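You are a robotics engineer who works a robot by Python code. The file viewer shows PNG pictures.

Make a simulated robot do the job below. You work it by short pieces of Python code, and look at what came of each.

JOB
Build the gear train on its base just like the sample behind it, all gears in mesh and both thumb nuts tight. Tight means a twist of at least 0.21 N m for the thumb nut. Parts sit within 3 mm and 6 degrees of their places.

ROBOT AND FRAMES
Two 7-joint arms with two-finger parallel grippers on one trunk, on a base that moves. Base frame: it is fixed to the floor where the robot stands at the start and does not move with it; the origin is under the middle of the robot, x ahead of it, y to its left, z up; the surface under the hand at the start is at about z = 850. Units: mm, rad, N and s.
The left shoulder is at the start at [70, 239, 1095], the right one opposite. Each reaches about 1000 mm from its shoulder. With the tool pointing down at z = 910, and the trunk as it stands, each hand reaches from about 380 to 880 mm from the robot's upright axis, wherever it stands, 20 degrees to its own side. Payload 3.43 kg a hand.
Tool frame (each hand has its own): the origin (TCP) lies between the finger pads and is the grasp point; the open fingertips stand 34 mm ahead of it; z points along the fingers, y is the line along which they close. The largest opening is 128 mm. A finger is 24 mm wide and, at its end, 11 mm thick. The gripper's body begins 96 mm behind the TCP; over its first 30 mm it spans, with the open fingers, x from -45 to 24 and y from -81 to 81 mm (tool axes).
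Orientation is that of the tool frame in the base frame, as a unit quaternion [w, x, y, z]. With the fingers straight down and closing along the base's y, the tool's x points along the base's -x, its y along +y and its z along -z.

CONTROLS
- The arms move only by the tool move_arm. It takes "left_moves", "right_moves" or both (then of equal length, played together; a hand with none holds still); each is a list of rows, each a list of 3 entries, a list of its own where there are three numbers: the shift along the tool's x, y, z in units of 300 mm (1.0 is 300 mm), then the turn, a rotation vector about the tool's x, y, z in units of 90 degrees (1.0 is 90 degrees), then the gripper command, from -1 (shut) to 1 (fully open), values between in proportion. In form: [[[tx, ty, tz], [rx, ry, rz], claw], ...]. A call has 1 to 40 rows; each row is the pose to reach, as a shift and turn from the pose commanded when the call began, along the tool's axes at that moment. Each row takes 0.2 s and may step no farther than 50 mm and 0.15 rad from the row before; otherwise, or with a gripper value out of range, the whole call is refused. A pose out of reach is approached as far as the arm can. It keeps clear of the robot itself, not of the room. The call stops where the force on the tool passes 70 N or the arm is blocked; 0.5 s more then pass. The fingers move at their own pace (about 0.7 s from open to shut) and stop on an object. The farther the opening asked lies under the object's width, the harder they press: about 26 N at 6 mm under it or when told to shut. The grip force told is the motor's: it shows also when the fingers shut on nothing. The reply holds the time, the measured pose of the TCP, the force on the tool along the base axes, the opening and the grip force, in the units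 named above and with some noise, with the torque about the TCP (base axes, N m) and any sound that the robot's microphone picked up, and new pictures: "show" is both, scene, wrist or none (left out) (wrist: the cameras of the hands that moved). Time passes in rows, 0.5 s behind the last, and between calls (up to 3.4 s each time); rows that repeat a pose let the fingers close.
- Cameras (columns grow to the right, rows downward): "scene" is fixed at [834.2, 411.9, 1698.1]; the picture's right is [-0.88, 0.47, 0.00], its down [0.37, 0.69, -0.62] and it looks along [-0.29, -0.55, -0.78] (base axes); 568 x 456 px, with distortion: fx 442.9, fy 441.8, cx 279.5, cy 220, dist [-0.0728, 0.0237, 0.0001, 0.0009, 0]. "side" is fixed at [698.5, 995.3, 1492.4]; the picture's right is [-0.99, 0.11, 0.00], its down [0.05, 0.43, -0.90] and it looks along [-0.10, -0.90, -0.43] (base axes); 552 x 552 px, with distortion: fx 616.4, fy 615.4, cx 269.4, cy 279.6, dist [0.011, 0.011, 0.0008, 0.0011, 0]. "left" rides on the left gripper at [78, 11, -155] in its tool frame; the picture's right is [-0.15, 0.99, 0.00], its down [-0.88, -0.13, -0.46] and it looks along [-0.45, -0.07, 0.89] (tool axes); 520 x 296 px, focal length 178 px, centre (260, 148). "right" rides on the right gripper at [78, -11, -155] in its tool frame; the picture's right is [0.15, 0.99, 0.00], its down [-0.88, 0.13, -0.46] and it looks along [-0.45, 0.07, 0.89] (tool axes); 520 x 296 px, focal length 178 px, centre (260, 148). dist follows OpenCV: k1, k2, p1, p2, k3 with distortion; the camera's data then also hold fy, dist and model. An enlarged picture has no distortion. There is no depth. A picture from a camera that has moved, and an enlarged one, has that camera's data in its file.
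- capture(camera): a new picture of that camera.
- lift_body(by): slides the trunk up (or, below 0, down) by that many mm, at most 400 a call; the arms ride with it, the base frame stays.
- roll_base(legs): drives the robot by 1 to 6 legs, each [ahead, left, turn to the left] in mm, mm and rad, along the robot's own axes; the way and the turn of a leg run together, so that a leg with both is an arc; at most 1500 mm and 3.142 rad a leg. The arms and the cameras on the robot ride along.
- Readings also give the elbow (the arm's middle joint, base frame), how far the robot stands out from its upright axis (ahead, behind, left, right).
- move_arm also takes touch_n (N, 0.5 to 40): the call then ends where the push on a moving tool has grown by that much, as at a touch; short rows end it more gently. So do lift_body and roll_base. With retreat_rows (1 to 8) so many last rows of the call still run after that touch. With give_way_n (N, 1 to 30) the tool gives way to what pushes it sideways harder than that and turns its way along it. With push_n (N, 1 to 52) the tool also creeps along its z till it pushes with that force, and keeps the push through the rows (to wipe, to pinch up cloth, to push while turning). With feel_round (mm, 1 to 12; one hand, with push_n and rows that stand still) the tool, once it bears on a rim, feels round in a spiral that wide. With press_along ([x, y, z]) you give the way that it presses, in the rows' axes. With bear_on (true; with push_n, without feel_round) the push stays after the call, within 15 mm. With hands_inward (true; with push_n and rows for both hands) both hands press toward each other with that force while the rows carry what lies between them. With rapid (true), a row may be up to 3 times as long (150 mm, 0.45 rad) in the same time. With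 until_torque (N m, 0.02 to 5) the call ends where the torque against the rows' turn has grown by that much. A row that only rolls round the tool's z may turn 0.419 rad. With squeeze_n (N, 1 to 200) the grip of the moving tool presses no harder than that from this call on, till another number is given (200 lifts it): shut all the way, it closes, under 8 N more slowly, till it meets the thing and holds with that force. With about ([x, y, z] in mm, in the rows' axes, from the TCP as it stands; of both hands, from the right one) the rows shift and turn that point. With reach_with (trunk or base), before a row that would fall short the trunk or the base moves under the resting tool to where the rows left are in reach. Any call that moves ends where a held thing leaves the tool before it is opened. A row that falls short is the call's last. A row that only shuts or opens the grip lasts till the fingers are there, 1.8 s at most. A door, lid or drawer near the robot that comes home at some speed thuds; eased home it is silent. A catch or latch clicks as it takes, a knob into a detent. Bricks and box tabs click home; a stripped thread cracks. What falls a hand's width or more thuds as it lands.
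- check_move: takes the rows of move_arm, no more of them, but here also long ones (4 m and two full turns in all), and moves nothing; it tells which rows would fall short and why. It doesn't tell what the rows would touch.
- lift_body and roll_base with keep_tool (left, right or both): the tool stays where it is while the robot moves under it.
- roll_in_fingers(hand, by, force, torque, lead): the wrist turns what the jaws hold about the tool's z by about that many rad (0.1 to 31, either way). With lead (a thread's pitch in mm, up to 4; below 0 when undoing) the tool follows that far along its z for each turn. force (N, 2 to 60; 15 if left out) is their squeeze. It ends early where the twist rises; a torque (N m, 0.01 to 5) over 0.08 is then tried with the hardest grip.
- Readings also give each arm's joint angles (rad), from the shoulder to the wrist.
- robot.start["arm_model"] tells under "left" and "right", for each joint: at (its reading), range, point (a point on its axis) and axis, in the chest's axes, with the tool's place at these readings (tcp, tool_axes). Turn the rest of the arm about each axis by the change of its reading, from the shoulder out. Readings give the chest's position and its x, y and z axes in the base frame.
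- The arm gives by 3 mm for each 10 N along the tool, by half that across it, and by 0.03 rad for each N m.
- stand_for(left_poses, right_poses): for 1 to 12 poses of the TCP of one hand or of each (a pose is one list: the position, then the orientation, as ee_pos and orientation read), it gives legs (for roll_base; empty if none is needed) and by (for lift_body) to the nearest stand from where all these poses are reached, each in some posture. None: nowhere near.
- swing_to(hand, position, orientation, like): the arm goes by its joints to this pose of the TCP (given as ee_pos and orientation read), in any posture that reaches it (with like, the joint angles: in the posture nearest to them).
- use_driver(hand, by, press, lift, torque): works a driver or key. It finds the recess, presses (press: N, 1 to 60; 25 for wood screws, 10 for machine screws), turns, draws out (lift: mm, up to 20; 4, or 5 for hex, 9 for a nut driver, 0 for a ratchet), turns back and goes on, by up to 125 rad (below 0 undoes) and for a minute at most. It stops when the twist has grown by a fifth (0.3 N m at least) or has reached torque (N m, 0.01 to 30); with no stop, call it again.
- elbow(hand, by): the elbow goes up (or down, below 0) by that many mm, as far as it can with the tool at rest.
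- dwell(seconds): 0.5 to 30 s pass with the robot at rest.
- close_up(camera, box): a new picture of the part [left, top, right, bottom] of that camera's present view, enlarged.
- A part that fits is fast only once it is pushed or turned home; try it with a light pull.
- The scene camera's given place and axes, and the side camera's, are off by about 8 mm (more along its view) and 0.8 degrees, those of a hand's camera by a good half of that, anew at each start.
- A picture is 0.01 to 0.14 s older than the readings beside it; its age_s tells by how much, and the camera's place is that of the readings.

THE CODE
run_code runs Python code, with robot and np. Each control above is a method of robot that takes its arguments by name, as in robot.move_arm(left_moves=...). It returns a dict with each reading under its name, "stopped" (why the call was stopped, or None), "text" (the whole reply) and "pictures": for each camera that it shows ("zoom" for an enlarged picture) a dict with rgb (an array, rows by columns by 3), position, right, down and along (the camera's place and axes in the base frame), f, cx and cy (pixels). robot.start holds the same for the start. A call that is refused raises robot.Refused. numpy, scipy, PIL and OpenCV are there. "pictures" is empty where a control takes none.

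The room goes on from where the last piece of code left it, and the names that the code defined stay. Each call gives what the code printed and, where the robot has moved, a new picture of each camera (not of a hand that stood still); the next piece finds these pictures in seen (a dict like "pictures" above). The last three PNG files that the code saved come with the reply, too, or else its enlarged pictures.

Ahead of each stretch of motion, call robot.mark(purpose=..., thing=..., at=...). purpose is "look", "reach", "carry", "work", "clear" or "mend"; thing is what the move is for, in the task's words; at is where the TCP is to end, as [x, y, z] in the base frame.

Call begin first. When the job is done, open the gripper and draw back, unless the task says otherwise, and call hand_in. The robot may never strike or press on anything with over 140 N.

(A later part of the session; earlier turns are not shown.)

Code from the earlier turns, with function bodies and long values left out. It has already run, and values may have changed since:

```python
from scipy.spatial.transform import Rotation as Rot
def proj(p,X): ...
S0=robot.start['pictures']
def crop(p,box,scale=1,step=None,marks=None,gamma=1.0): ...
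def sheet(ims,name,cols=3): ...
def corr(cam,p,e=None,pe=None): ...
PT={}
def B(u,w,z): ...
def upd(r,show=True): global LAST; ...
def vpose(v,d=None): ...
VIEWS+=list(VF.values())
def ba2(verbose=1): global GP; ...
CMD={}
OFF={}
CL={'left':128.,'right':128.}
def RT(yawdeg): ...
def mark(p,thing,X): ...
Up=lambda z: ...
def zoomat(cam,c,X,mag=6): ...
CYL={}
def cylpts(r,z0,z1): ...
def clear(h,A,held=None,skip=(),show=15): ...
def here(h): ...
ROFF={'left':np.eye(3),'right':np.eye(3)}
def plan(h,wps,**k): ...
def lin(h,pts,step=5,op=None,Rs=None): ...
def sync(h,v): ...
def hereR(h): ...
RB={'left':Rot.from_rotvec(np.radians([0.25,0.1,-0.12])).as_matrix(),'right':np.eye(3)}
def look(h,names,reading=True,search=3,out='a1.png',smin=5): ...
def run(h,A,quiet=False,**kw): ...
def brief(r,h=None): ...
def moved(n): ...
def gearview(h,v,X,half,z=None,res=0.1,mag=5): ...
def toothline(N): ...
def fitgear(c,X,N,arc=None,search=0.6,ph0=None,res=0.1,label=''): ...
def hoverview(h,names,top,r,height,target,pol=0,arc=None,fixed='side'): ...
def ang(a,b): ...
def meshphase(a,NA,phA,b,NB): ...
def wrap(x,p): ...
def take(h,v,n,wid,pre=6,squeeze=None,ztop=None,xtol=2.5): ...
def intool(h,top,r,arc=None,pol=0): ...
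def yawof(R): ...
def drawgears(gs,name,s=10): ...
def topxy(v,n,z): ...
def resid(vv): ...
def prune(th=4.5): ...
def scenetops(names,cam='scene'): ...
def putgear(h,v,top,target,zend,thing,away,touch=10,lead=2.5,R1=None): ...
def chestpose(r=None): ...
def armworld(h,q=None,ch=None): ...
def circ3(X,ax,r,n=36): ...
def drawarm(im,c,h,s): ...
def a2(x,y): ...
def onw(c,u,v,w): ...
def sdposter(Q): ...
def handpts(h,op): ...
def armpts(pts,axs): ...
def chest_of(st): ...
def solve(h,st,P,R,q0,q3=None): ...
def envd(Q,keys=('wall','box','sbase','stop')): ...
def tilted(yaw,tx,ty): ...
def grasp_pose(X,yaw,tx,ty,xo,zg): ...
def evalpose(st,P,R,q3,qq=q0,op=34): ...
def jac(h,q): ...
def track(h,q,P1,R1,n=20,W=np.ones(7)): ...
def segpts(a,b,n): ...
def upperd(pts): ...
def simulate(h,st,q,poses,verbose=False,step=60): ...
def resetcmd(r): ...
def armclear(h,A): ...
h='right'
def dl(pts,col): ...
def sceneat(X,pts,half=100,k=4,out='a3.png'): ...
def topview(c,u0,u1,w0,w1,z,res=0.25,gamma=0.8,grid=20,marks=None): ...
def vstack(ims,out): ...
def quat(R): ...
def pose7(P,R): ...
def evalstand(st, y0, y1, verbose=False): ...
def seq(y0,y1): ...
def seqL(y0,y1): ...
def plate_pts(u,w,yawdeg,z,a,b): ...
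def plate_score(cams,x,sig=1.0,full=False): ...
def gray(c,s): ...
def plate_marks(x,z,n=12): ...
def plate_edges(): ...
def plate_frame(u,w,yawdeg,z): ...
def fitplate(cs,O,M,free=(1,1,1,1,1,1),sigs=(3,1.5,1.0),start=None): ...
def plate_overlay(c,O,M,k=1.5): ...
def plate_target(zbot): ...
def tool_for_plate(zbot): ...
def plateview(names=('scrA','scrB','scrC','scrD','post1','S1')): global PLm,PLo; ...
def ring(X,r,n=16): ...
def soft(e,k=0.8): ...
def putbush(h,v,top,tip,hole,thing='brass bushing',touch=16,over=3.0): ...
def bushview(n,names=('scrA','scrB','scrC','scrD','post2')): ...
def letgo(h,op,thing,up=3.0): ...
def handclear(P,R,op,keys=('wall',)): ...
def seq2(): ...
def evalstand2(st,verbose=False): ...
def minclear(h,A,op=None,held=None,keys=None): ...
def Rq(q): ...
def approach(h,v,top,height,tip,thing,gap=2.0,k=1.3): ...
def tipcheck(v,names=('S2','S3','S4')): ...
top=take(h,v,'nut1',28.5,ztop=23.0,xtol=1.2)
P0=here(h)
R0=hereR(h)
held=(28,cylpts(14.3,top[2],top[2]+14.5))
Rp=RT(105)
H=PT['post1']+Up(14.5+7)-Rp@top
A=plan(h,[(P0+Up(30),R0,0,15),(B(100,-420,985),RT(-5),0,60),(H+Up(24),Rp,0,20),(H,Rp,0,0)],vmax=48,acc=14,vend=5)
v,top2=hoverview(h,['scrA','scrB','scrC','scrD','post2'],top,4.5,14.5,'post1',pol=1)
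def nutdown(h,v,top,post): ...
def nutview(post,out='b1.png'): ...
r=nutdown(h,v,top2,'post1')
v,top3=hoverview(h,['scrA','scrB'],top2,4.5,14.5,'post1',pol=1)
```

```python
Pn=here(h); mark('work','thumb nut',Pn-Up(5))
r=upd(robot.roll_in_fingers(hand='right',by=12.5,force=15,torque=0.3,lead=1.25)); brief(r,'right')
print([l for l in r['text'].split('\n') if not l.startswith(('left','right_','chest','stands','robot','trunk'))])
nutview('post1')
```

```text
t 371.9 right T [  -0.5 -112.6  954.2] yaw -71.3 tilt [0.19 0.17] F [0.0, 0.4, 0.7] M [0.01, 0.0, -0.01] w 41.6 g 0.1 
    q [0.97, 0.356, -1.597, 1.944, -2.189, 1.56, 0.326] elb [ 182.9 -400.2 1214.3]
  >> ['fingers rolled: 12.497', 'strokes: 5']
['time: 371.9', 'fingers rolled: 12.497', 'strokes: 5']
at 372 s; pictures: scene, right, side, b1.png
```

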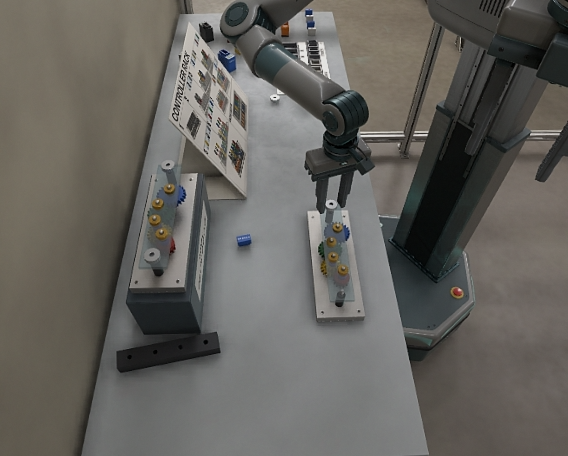

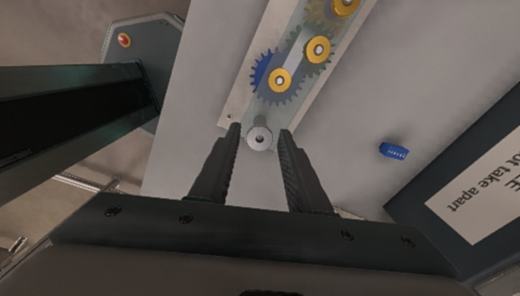

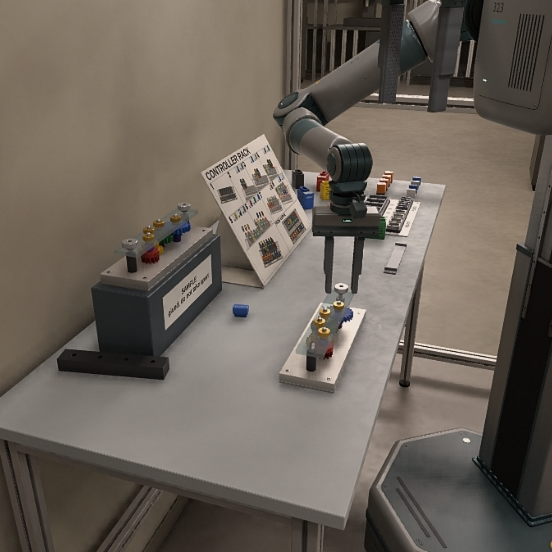

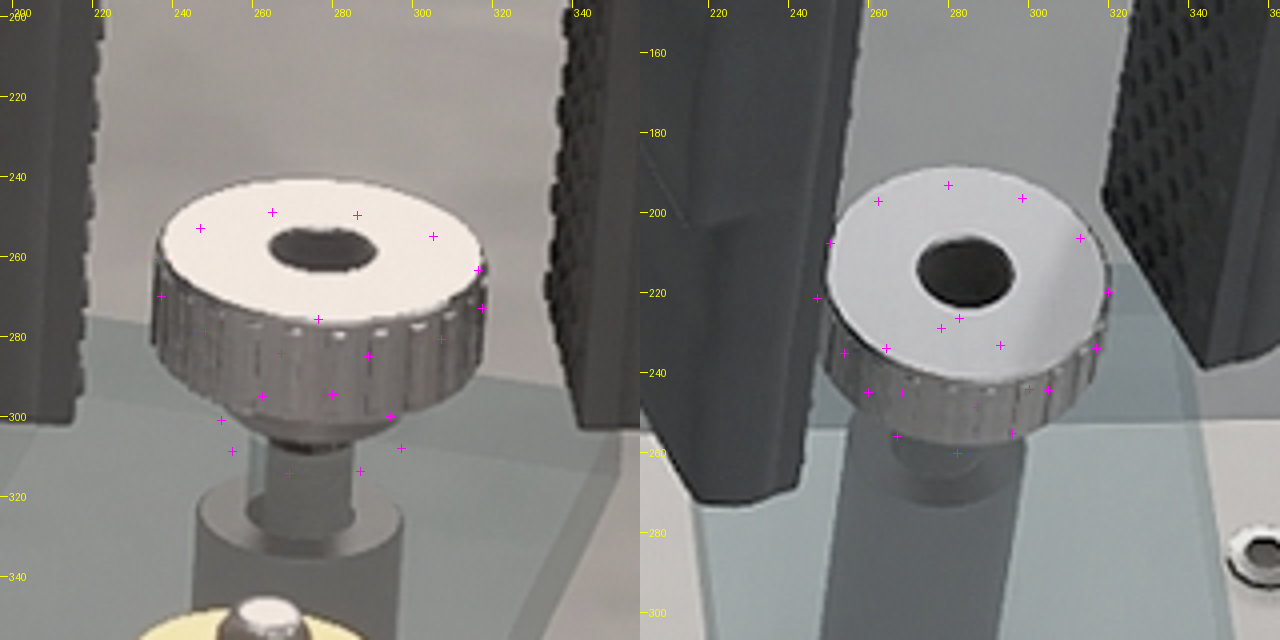

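```python
mark('work','thumb nut',Pn-Up(5.5))
r=upd(robot.roll_in_fingers(hand='right',by=24,force=15,torque=0.3,lead=1.25)); brief(r,'right')
print([l for l in r['text'].split('\n') if not l.startswith(('left','right_','chest','stands','robot','trunk'))])
nutview('post1')
```

```text
t 438.1 right T [   1.6 -112.3  955.3] yaw -158.3 tilt [0.32 0.14] F [0.3, 0.5, 0.0] M [-0.02, 0.01, 0.0] w 41.5 g 0.0 
    q [0.698, 0.319, -1.257, 1.946, -2.368, 1.812, 1.634] elb [ 121.  -426.9 1136.2]
  >> ['fingers rolled: 17.191', 'strokes: 8', 'stopped: the twist at the wrist rose to the torque asked for']
['time: 438.1', 'fingers rolled: 17.191', 'strokes: 8', 'stopped: the twist at the wrist rose to the torque asked for']
at 438 s; pictures: scene, right, side, b1.png
```

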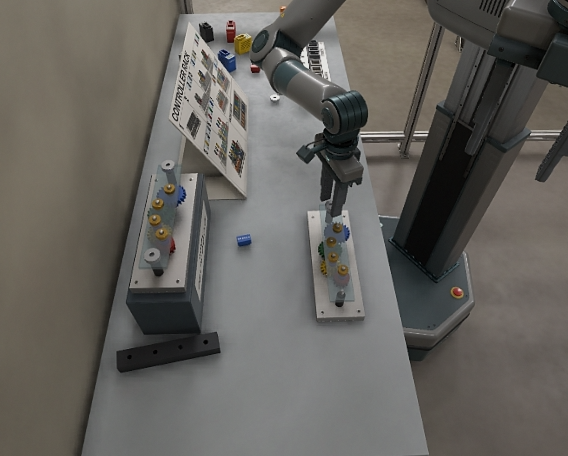

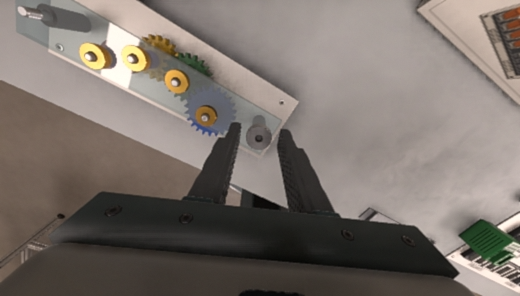

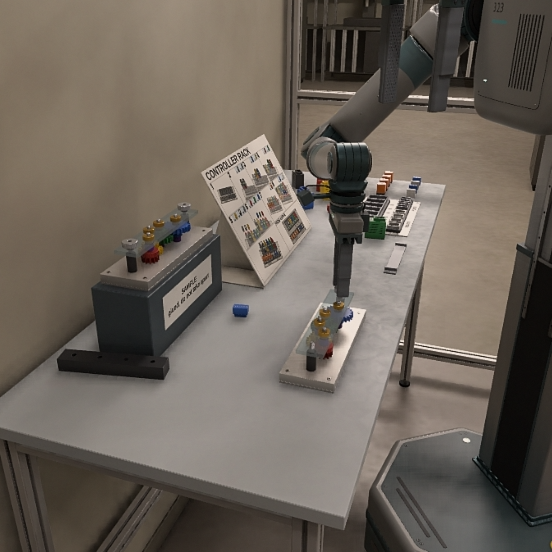

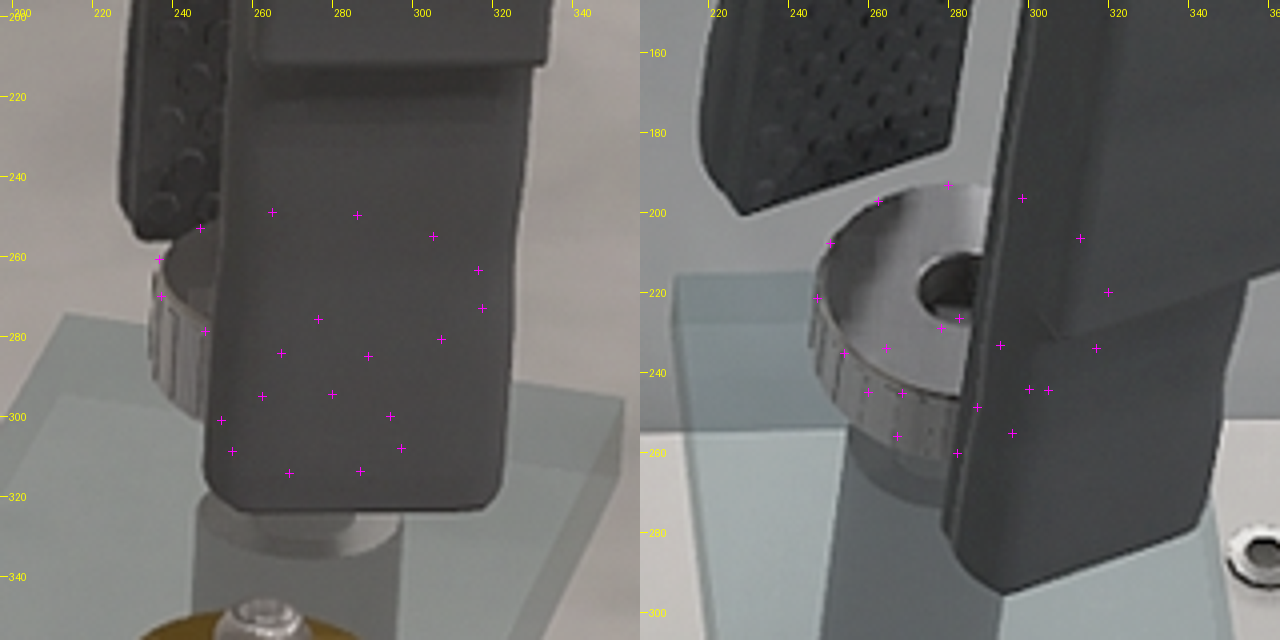

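```python
print(r['text'])
PT['N1']=PT['post1'].copy(); PT['N1'][2]=929; CYL['N1']=14.5; CYL.pop('post1',None)
v=look(h,['scrA','scrB','scrC','scrD','post2'],search=4); VIEWS.append(v); ba2(0)
P0,R0=vpose(v); CMD[h]=(P0,Rot.from_matrix([R0,RT(yawof(R0))]).mean().as_matrix()); OFF[h]=np.zeros(3); ROFF[h]=RB[h]=np.eye(3); CL[h]=41.5
Pg=PT['nut2']+Up(24.0); Rg=RT(-70)
A=plan(h,[(P0+Up(32),RT(-155),42,12),(B(105,-540,965),Rg,44,60),(Pg+Up(22),Rg,44,12),(Pg,Rg,44,0)],vmax=48,acc=16,vend=6)
clear(h,A,skip=('nut2',),show=25); armclear(h,A)
```

```text
time: 438.1
left_ee_pos: [427.2, 207.5, 1383.9]
left_orientation: [0.0, -0.267, 0.964, -0.002]
left_contact_force: [0.0, -0.2, 0.6]
left_mean force: [0.14, 0.19, 0.17]
left_moment: [0.02, 0.0, -0.01]
left_gripper_width: 71.8
left_finger_force: 0.0
left_joint angles: [1.92, 0.986, -1.511, 2.061, -1.234, 1.78, -1.662]
left_elbow: [205.5, 450.7, 1539.3]
right_ee_pos: [425.7, -119.7, 955.3]
right_orientation: [0.0, 0.999, -0.034, 0.003]
right_contact_force: [0.3, 0.5, 0.0]
right_mean force: [0.23, 0.26, -0.23]
right_moment: [-0.02, 0.01, 0.0]
right_gripper_width: 41.5
right_finger_force: 0.0
right_joint angles: [0.698, 0.319, -1.257, 1.946, -2.368, 1.812, 1.634]
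right_elbow: [397.5, -455.0, 1136.2]
trunk travel left (down, up): [-928.0, 12.0]
robot x, y, heading: [-8.3, -174.2, 0.181]
stands out: [545.0, 299.0, 653.0, 414.0]
chest position: [0.5, -173.5, 1447.9]
chest axes: [[0.9842, 0.1772, -0.0035], [-0.1772, 0.9842, -0.0011], [0.0032, 0.0017, 1.0]]
fingers rolled: 17.191
strokes: 8
stopped: the twist at the wrist rose to the torque asked for
scrA [ 0.  -0.6] r2.10 s10.9; scrB [-1.9 -0.5] r1.50 s3.6; scrC outside; scrD [-0.2  0. ] r2.10 s12.1; post2 [ 0.  -0.1] r3.00 s10.8
clear 19 {'table': (4.7, 19), 'N1': (5.5, 0.0), 'plate': (8.4, 0.0), 'B1': (16.2, 0.0), 'Bl': (16.6, 0.0), 'SL1': (19.9, 0.0)} | every row is in reach
arm: forearm 140@4 upper 121@4 joint margin 0.11@9 [ 0.53  1.49 -1.64  2.1  -2.42  0.74 -0.29] [ 109. -825. 1389.]
at 438 s; pictures: scene, side, a1.png
```

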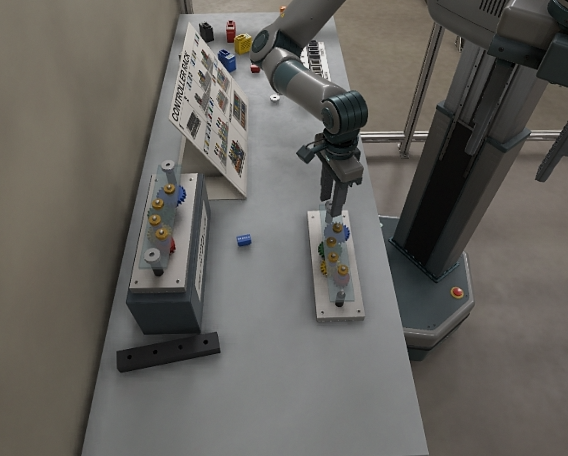

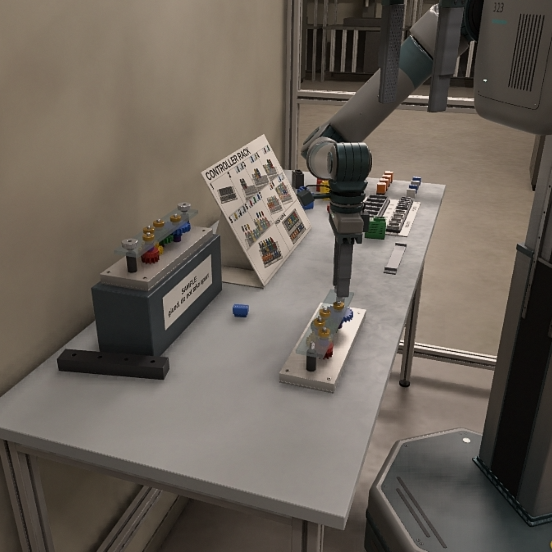

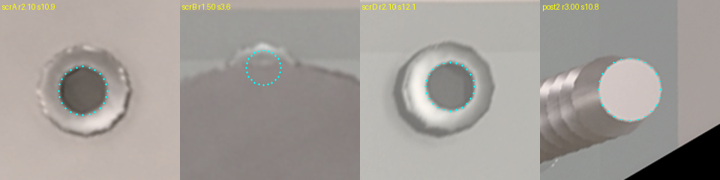

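```python
Pg=PT['nut2']+Up(25.5)
A=plan(h,[(P0+Up(32),RT(-155),42,12),(B(105,-540,965),Rg,44,60),(Pg+Up(22),Rg,44,12),(Pg,Rg,44,0)],vmax=48,acc=16,vend=6)
mark('reach','thumb nut',Pg)
r=run(h,A)
v=look(h,['nut2'],search=6); nutview('post1')
```

```text
t 443.0 right T [ 120.4 -613.3  887.7] yaw -69.7 tilt [0.28 0.38] F [0.3, -0.2, 0.0] M [-0.04, 0.0, 0.01] w 43.4 g 0.0 
    q [0.674, 1.487, -1.791, 2.101, -2.44, 0.731, -0.271] elb [ 109.  -823.5 1388.4]
   rows 19 meas-expected [ 1.7  1.  -2.3] rot [ 0.22 -0.42  0.32]
nut2 [ 0.  -0.1] r4.40 s9.6
at 443 s; pictures: scene, right, side, a1.png, b1.png
```

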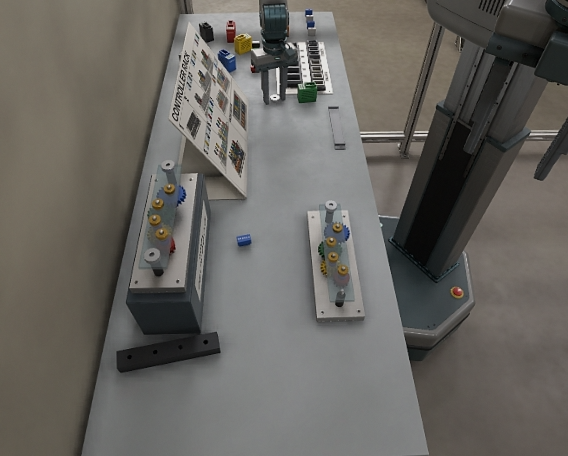

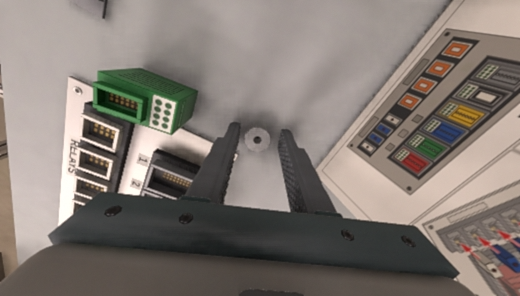

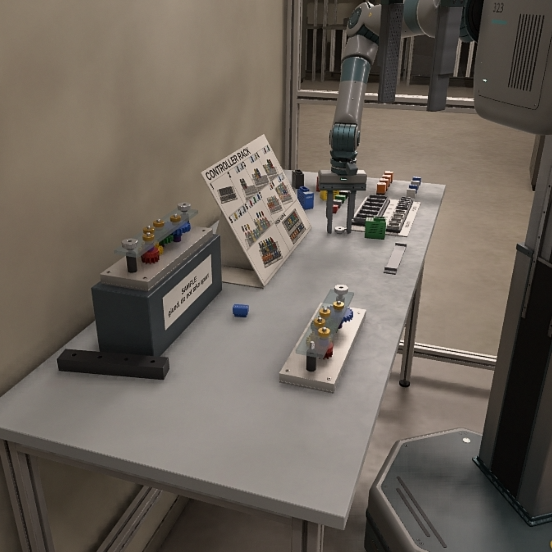

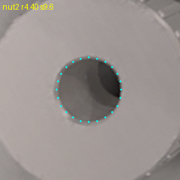

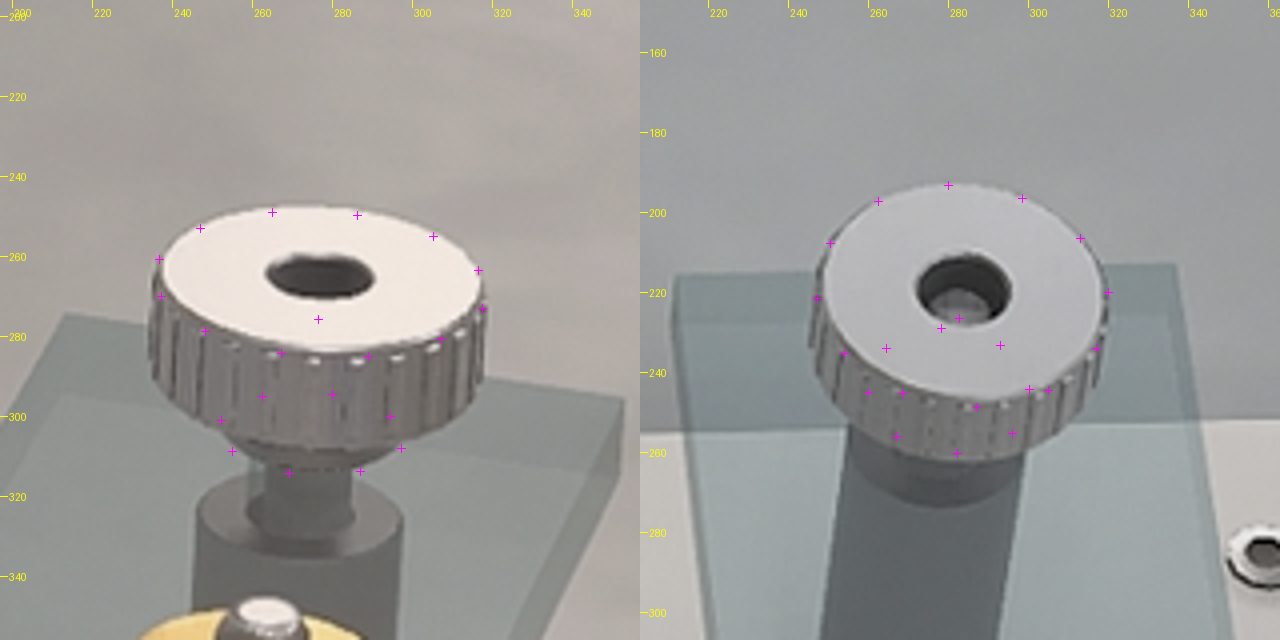

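```python
top=take(h,v,'nut2',28.5,ztop=None,xtol=1.5)
Rp=RT(-50); H=PT['post2']+Up(14.5+7)-Rp@top
P0=here(h); R0=hereR(h)
held=(28,cylpts(14.3,top[2],top[2]+14.5))
A=plan(h,[(P0+Up(30),R0,0,15),(B(100,-400,985),RT(-65),0,80),(H+Up(24),Rp,0,20),(H,Rp,0,0)],vmax=48,acc=14,vend=5)
clear(h,A,held=held,show=25); armclear(h,A)
mark('carry','thumb nut',H)
r=run(h,A)
v,top2=hoverview(h,['scrA','scrB','scrC','scrD'],top,4.5,14.5,'post2',pol=1)
```

```text
pose [ 121.  -613.9  887.5] OFF [ 2.   0.2 -2.5] ROFF [ 0.22 -0.43  0.37]
top in tool [-0.534 -2.123 22.978]
t 443.6 right T [ 119.2 -615.3  887.9] yaw -69.5 tilt [0.13 0.32] F [0.2, -0.2, -0.3] M [-0.03, 0.0, 0.0] w 26.9 g 26.1 
    q [0.67, 1.489, -1.792, 2.103, -2.447, 0.728, -0.267] elb [ 113.2 -826.5 1390.4]
   rows 2 meas-expected [-0.2 -0.7  0.4] rot [ 0.23 -0.25  0.48]
clear 23 {'table': (2.7, 0.0), 'post2': (13.6, 23), 'B4': (20.9, 23), 'plate': (21.2, 23)} | every row is in reach
arm: forearm 132@10 upper 122@11 joint margin 0.16@5 [ 1.11 -0.13 -1.56  1.15 -2.02  1.46 -0.34] [  89. -210. 1259.]
t 449.3 right T [ -4.1 113.  971.3] yaw -49.9 tilt [0.18 0.31] F [-0.1, 0.0, -0.8] M [0.01, -0.02, -0.02] w 26.9 g 26.4 
    q [1.131, -0.12, -1.593, 1.189, -2.0, 1.435, -0.302] elb [  93.6 -213.2 1268. ]
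   rows 23 meas-expected [-2.7  2.5  1.2] rot [ 0.2  -0.3   0.13]
scrA [ 3.2 -2.3] r1.86 s2.2; scrB [-0.7 -0.6] r1.94 s13.9; scrC [-0.8 -0.9] r2.06 s11.1; scrD [-0.5 -0.9] r2.10 s9.7
in hand [-0.81 -0.23 22.98] r 4.44 s 4.4
bottom-target [-2.7  0.6  8.8]
at 449 s; pictures: scene, right, side, a1.png, a2.png
```

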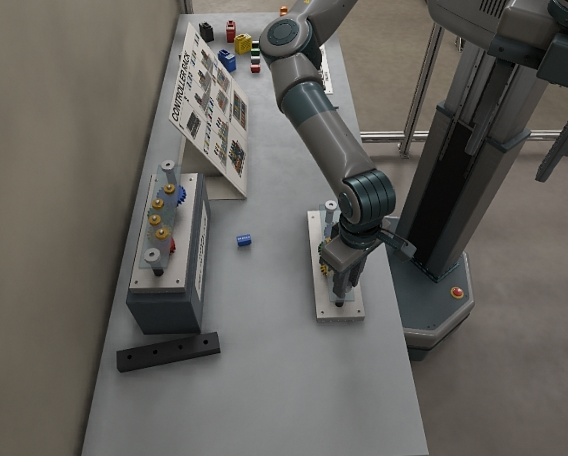

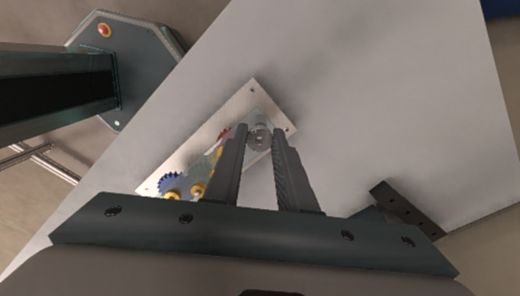

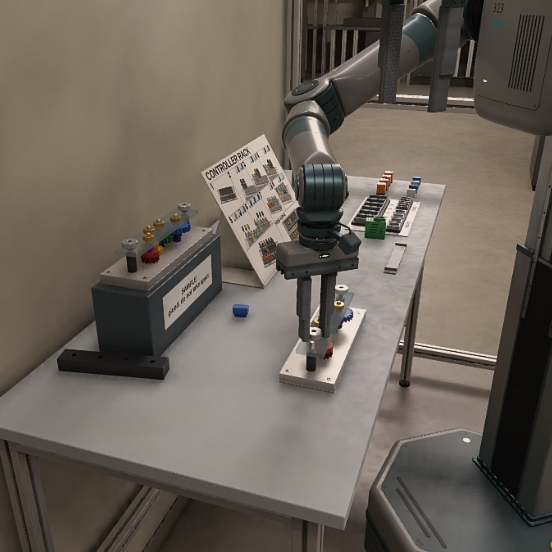

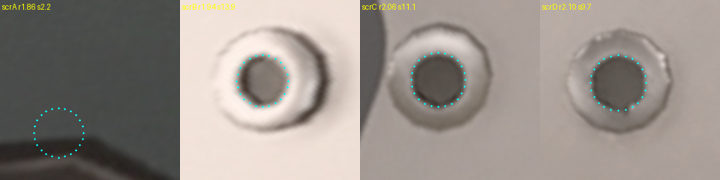

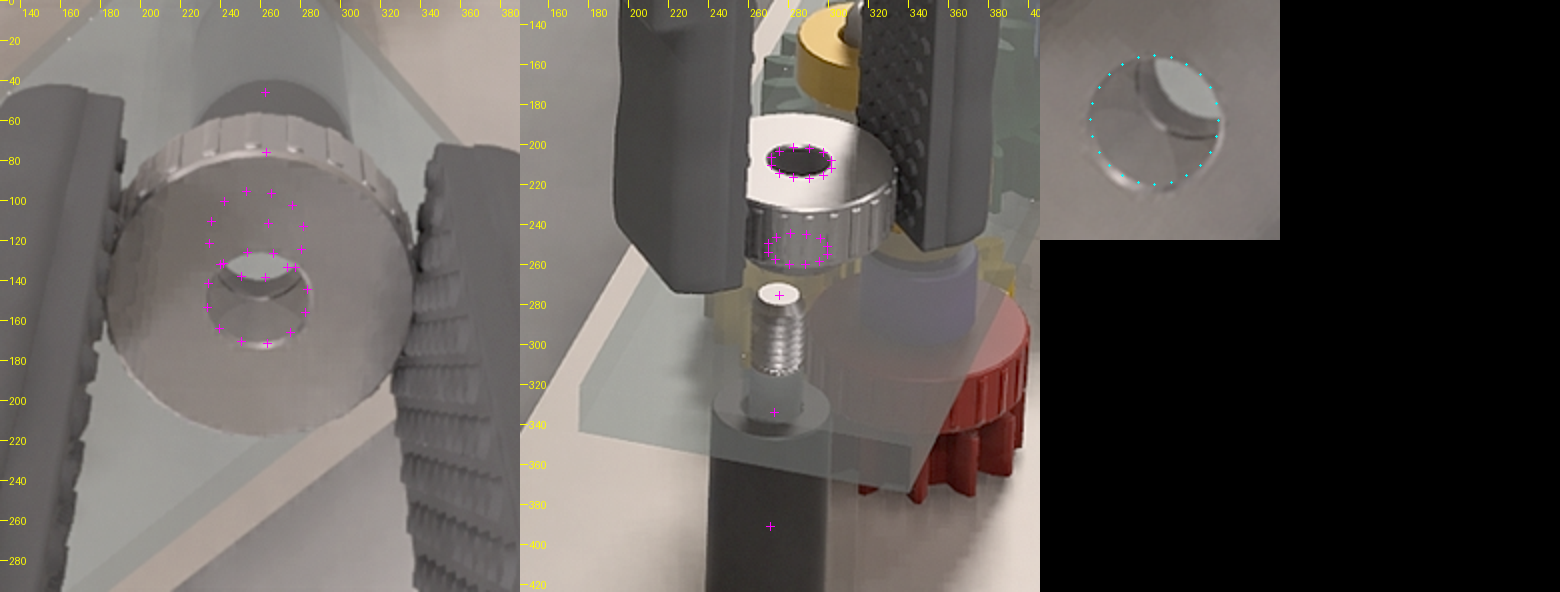

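```python
top2[1]=0.0
r=approach(h,v,top2,14.5,'post2','thumb nut',gap=2.0,k=1.2)
v,top2=hoverview(h,['scrB','scrC','scrD'],top2,4.6,14.5,'post2',pol=0)
```

```text
pose [ -3.4 112.7 972. ] OFF [-0.2  2.2 -0.7] ROFF [ 0.24 -0.35  0.06]
t 450.5 right T [ -1.7 113.1 966.6] yaw -49.9 tilt [0.18 0.31] F [0.3, 0.5, 0.5] M [0.02, -0.03, 0.05] w 26.9 g 25.9 
    q [1.126, -0.122, -1.597, 1.178, -2.002, 1.426, -0.309] elb [  94.7 -209.  1265.6]
   rows 3 meas-expected [0.7 0.6 1.5] rot [ 0.2  -0.3   0.13]
scrB [-0.1 -0.6] r1.94 s13.5; scrC [-0.2 -0.3] r2.06 s11.6; scrD [-0.1 -0.4] r2.10 s10.2
in hand [-0.79 -0.14 22.98] r 4.42 s 6.6
bottom-target [-1.9  0.2  3.7]
at 450 s; pictures: scene, right, side, a1.png, a2.png
```

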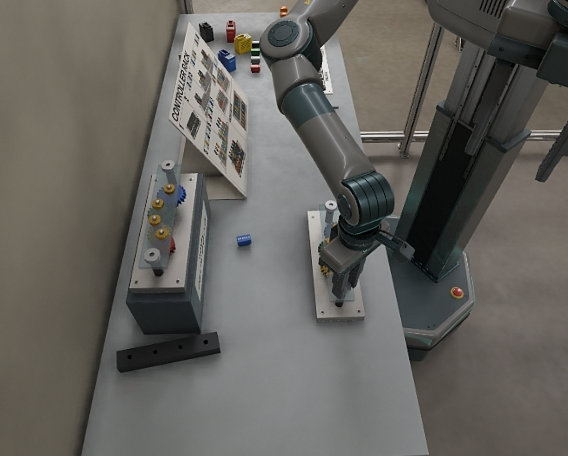

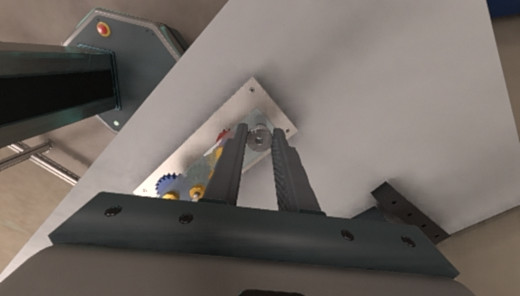

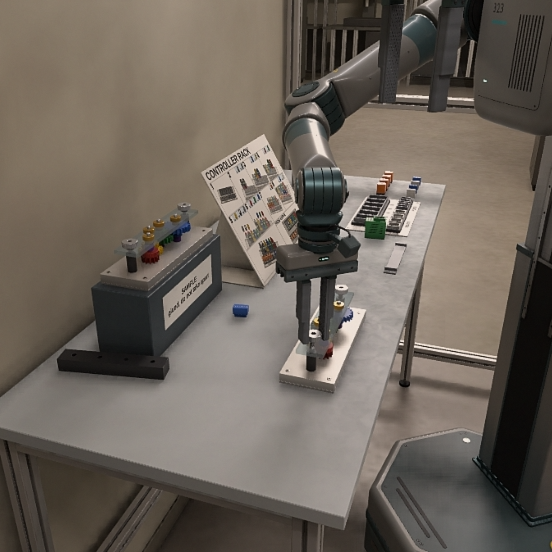

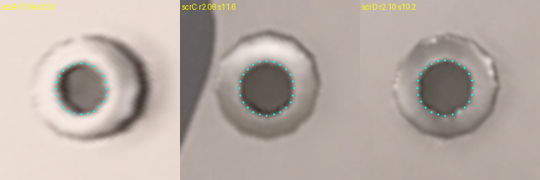

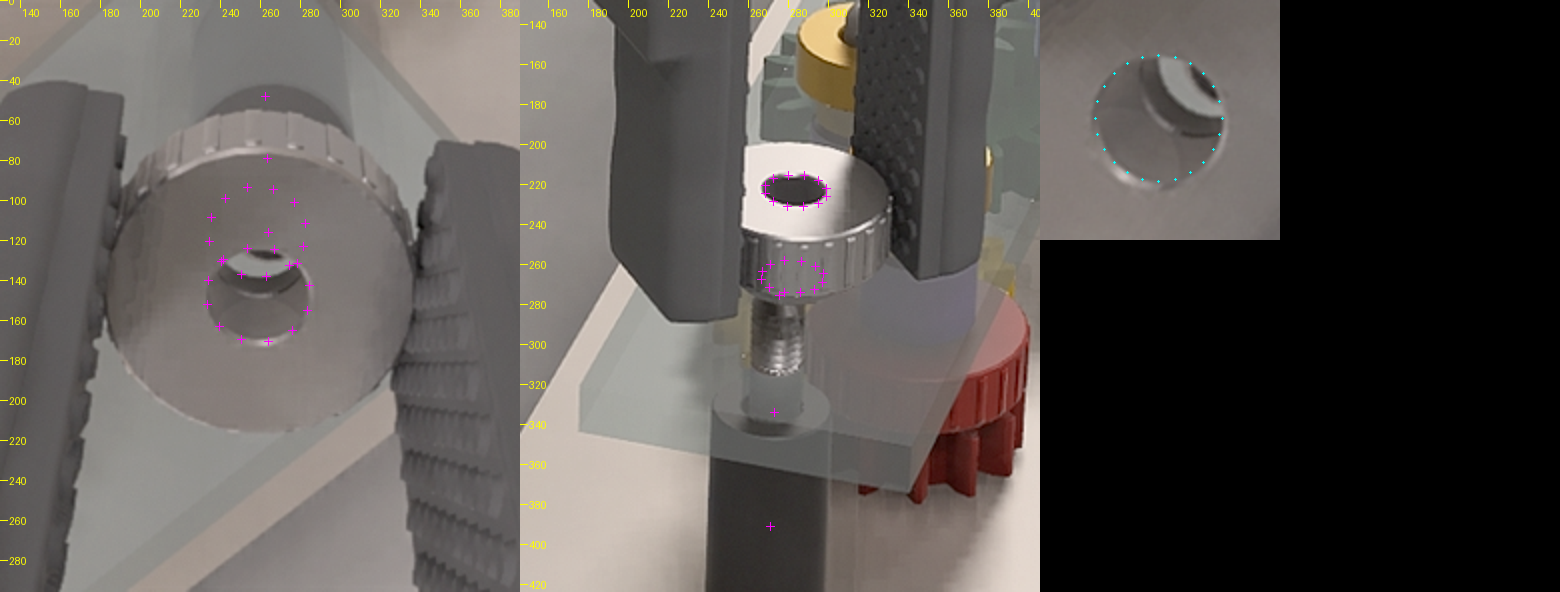

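```python
P,R=sync(h,v); bot=P+R@top2-Up(14.5); d1=soft(PT['post2']-bot,0.5); zt=PT['post2'][2]-bot[2]
mark('carry','thumb nut',P+d1+Up(zt-6))
r=run(h,lin(h,[P+d1+Up(zt+2),P+d1+Up(zt-7)],step=[1.5,1.2]),touch_n=4)
print('nut bottom below post tip by',round(PT['post2'][2]-(r[h+'_ee_pos'][2]-top2[2]-14.5),1))
v,top3=hoverview(h,['scrB','scrC','scrD'],top2,4.6,14.5,'post2',pol=0); nutview('post2')
```

```text
pose [ -2.6 112.2 966.9] OFF [-0.8  2.3  1.1] ROFF [ 0.27 -0.29  0.07]
t 453.0 right T [ -1.6 111.8 957.7] yaw -49.9 tilt [0.21 0.42] F [0.8, 1.8, -2.4] M [0.04, 0.0, 0.01] w 26.9 g 26.1 
    q [1.115, -0.12, -1.604, 1.164, -2.009, 1.41, -0.318] elb [  93.8 -212.6 1260.7]
  >> ["stopped in row 10 (right hand): the force on the tool changed by as much as was asked; the commanded pose now lies on the row's line, as far along as the tool got"]
   rows 10 meas-expected [0. 0. 0.] rot [ 0.29 -0.37  0.13]
nut bottom below post tip by 5.4
scrB [-0.3 -1.7] r1.94 s13.7; scrC [-0.1 -0.5] r2.06 s11.0; scrD [-0.3 -0.5] r2.10 s9.9
in hand [-0.36 -0.04 22.98] r 4.34 s 8.6
bottom-target [-0.5  0.3 -5.1]
at 453 s; pictures: scene, right, side, a1.png, a2.png, b1.png
```

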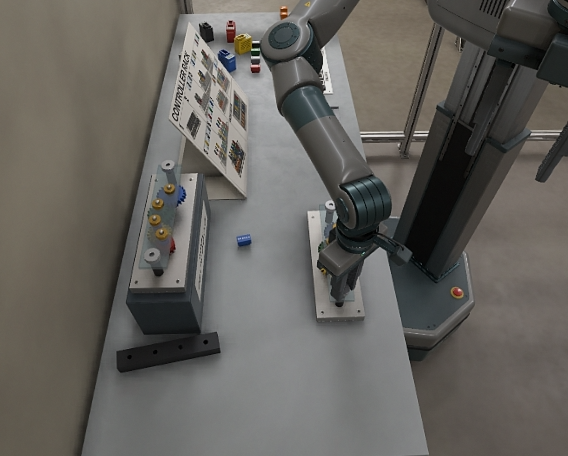

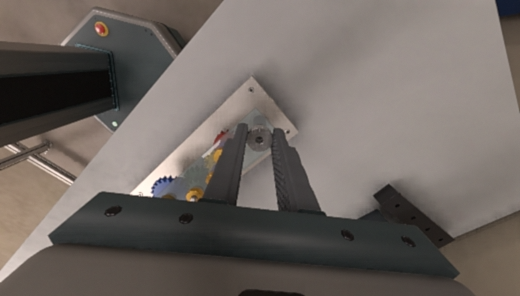

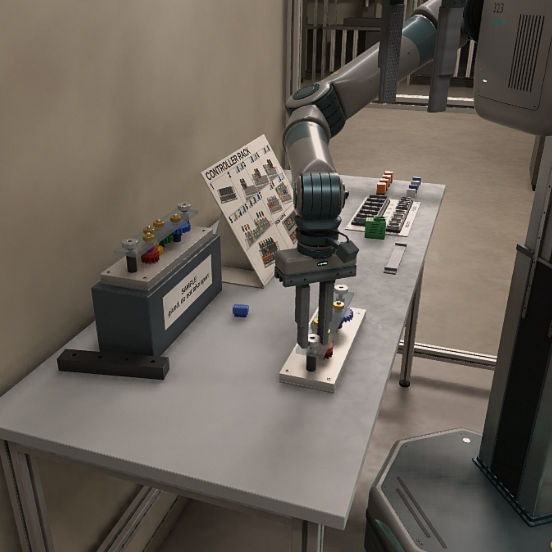

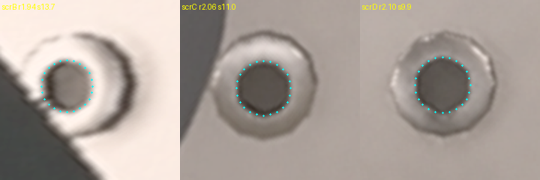

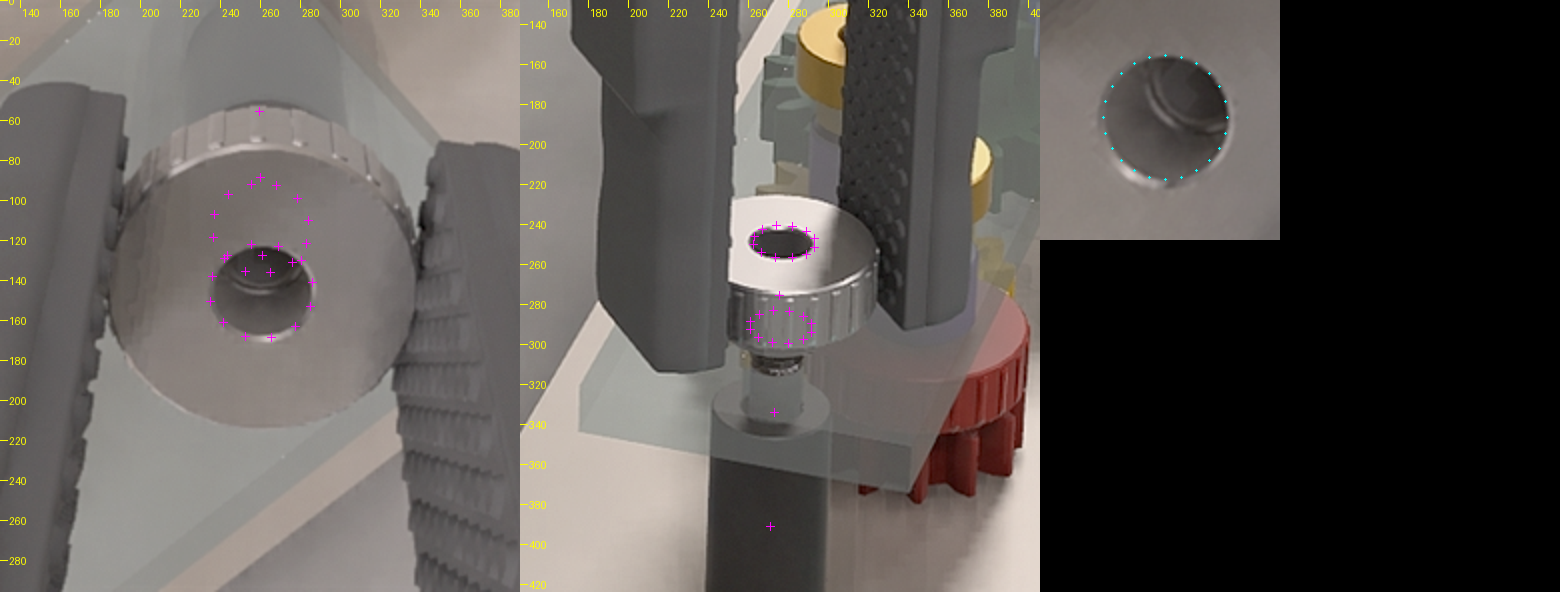

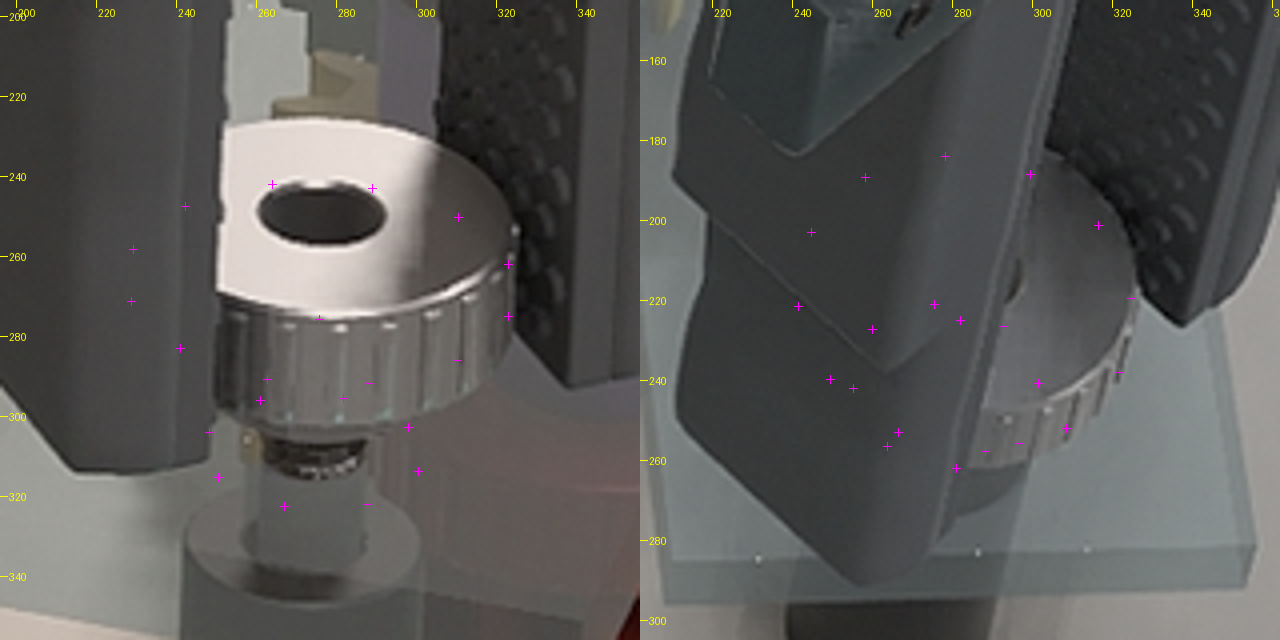

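```python
Pn=here(h); mark('work','thumb nut',Pn-Up(5.5))
r=upd(robot.roll_in_fingers(hand='right',by=31,force=15,torque=0.3,lead=1.25)); brief(r,'right')
print([l for l in r['text'].split('\n') if not l.startswith(('left','right_','chest','stands','robot','trunk'))])
nutview('post2')
```

```text
t 520.1 right T [  0.2 112.4 953.9] yaw 120.7 tilt [ 0.32 -0.93] F [0.0, 0.1, 0.7] M [-0.01, 0.01, -0.03] w 42.2 g 0.1 
    q [1.002, -0.145, -1.417, 1.127, -2.185, 1.543, 2.902] elb [  67.1 -213.9 1223.6]
  >> ['fingers rolled: 22.166', 'strokes: 8']
['time: 520.1', 'fingers rolled: 22.166', 'strokes: 8']
at 520 s; pictures: scene, right, side, b1.png
```

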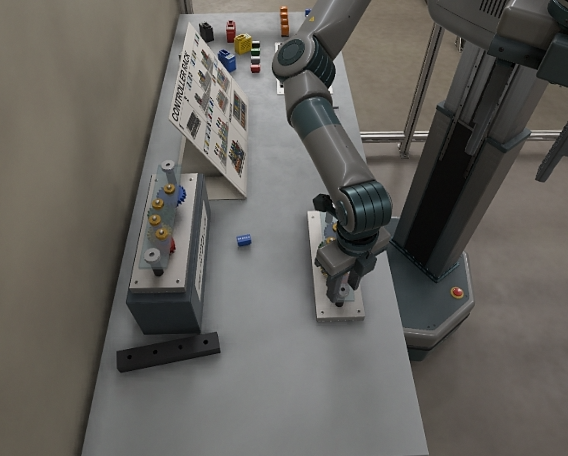

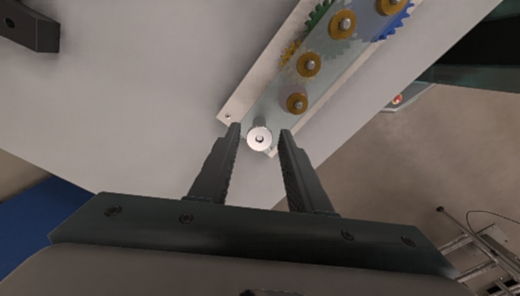

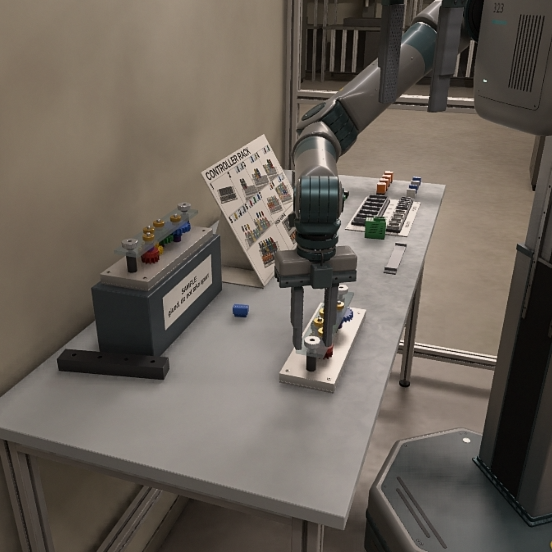

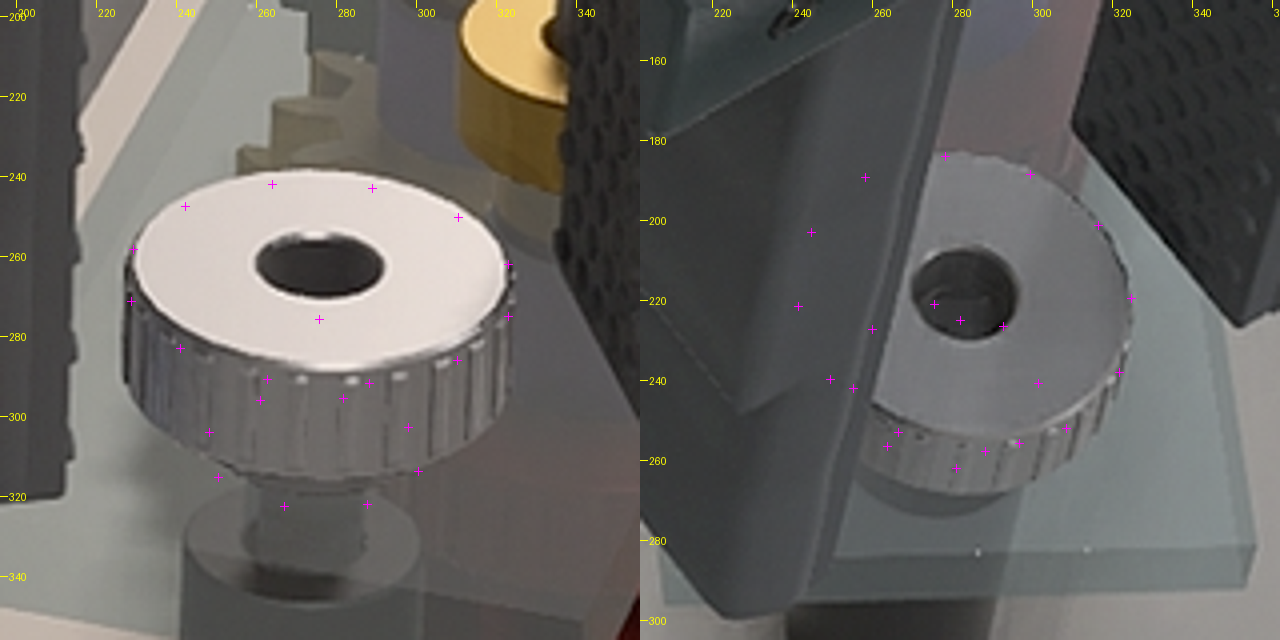

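```python
mark('work','thumb nut',Pn-Up(5.5))
r=upd(robot.roll_in_fingers(hand='right',by=14,force=15,torque=0.3,lead=1.25)); brief(r,'right')
print([l for l in r['text'].split('\n') if not l.startswith(('left','right_','chest','stands','robot','trunk'))])
nutview('post2')
```

```text
t 573.6 right T [ -0.6 112.9 951.9] yaw -148.1 tilt [ 0.43 -0.55] F [0.6, -0.5, -0.2] M [-0.01, 0.02, 0.0] w 42.7 g 0.1 
    q [1.152, -0.136, -1.677, 1.136, -1.943, 1.37, 1.407] elb [  89.7 -206.6 1273.3]
  >> ['fingers rolled: 10.891', 'strokes: 6', 'stopped: the twist at the wrist rose to the torque asked for']
['time: 573.6', 'fingers rolled: 10.891', 'strokes: 6', 'stopped: the twist at the wrist rose to the torque asked for']
at 574 s; pictures: scene, right, side, b1.png
```

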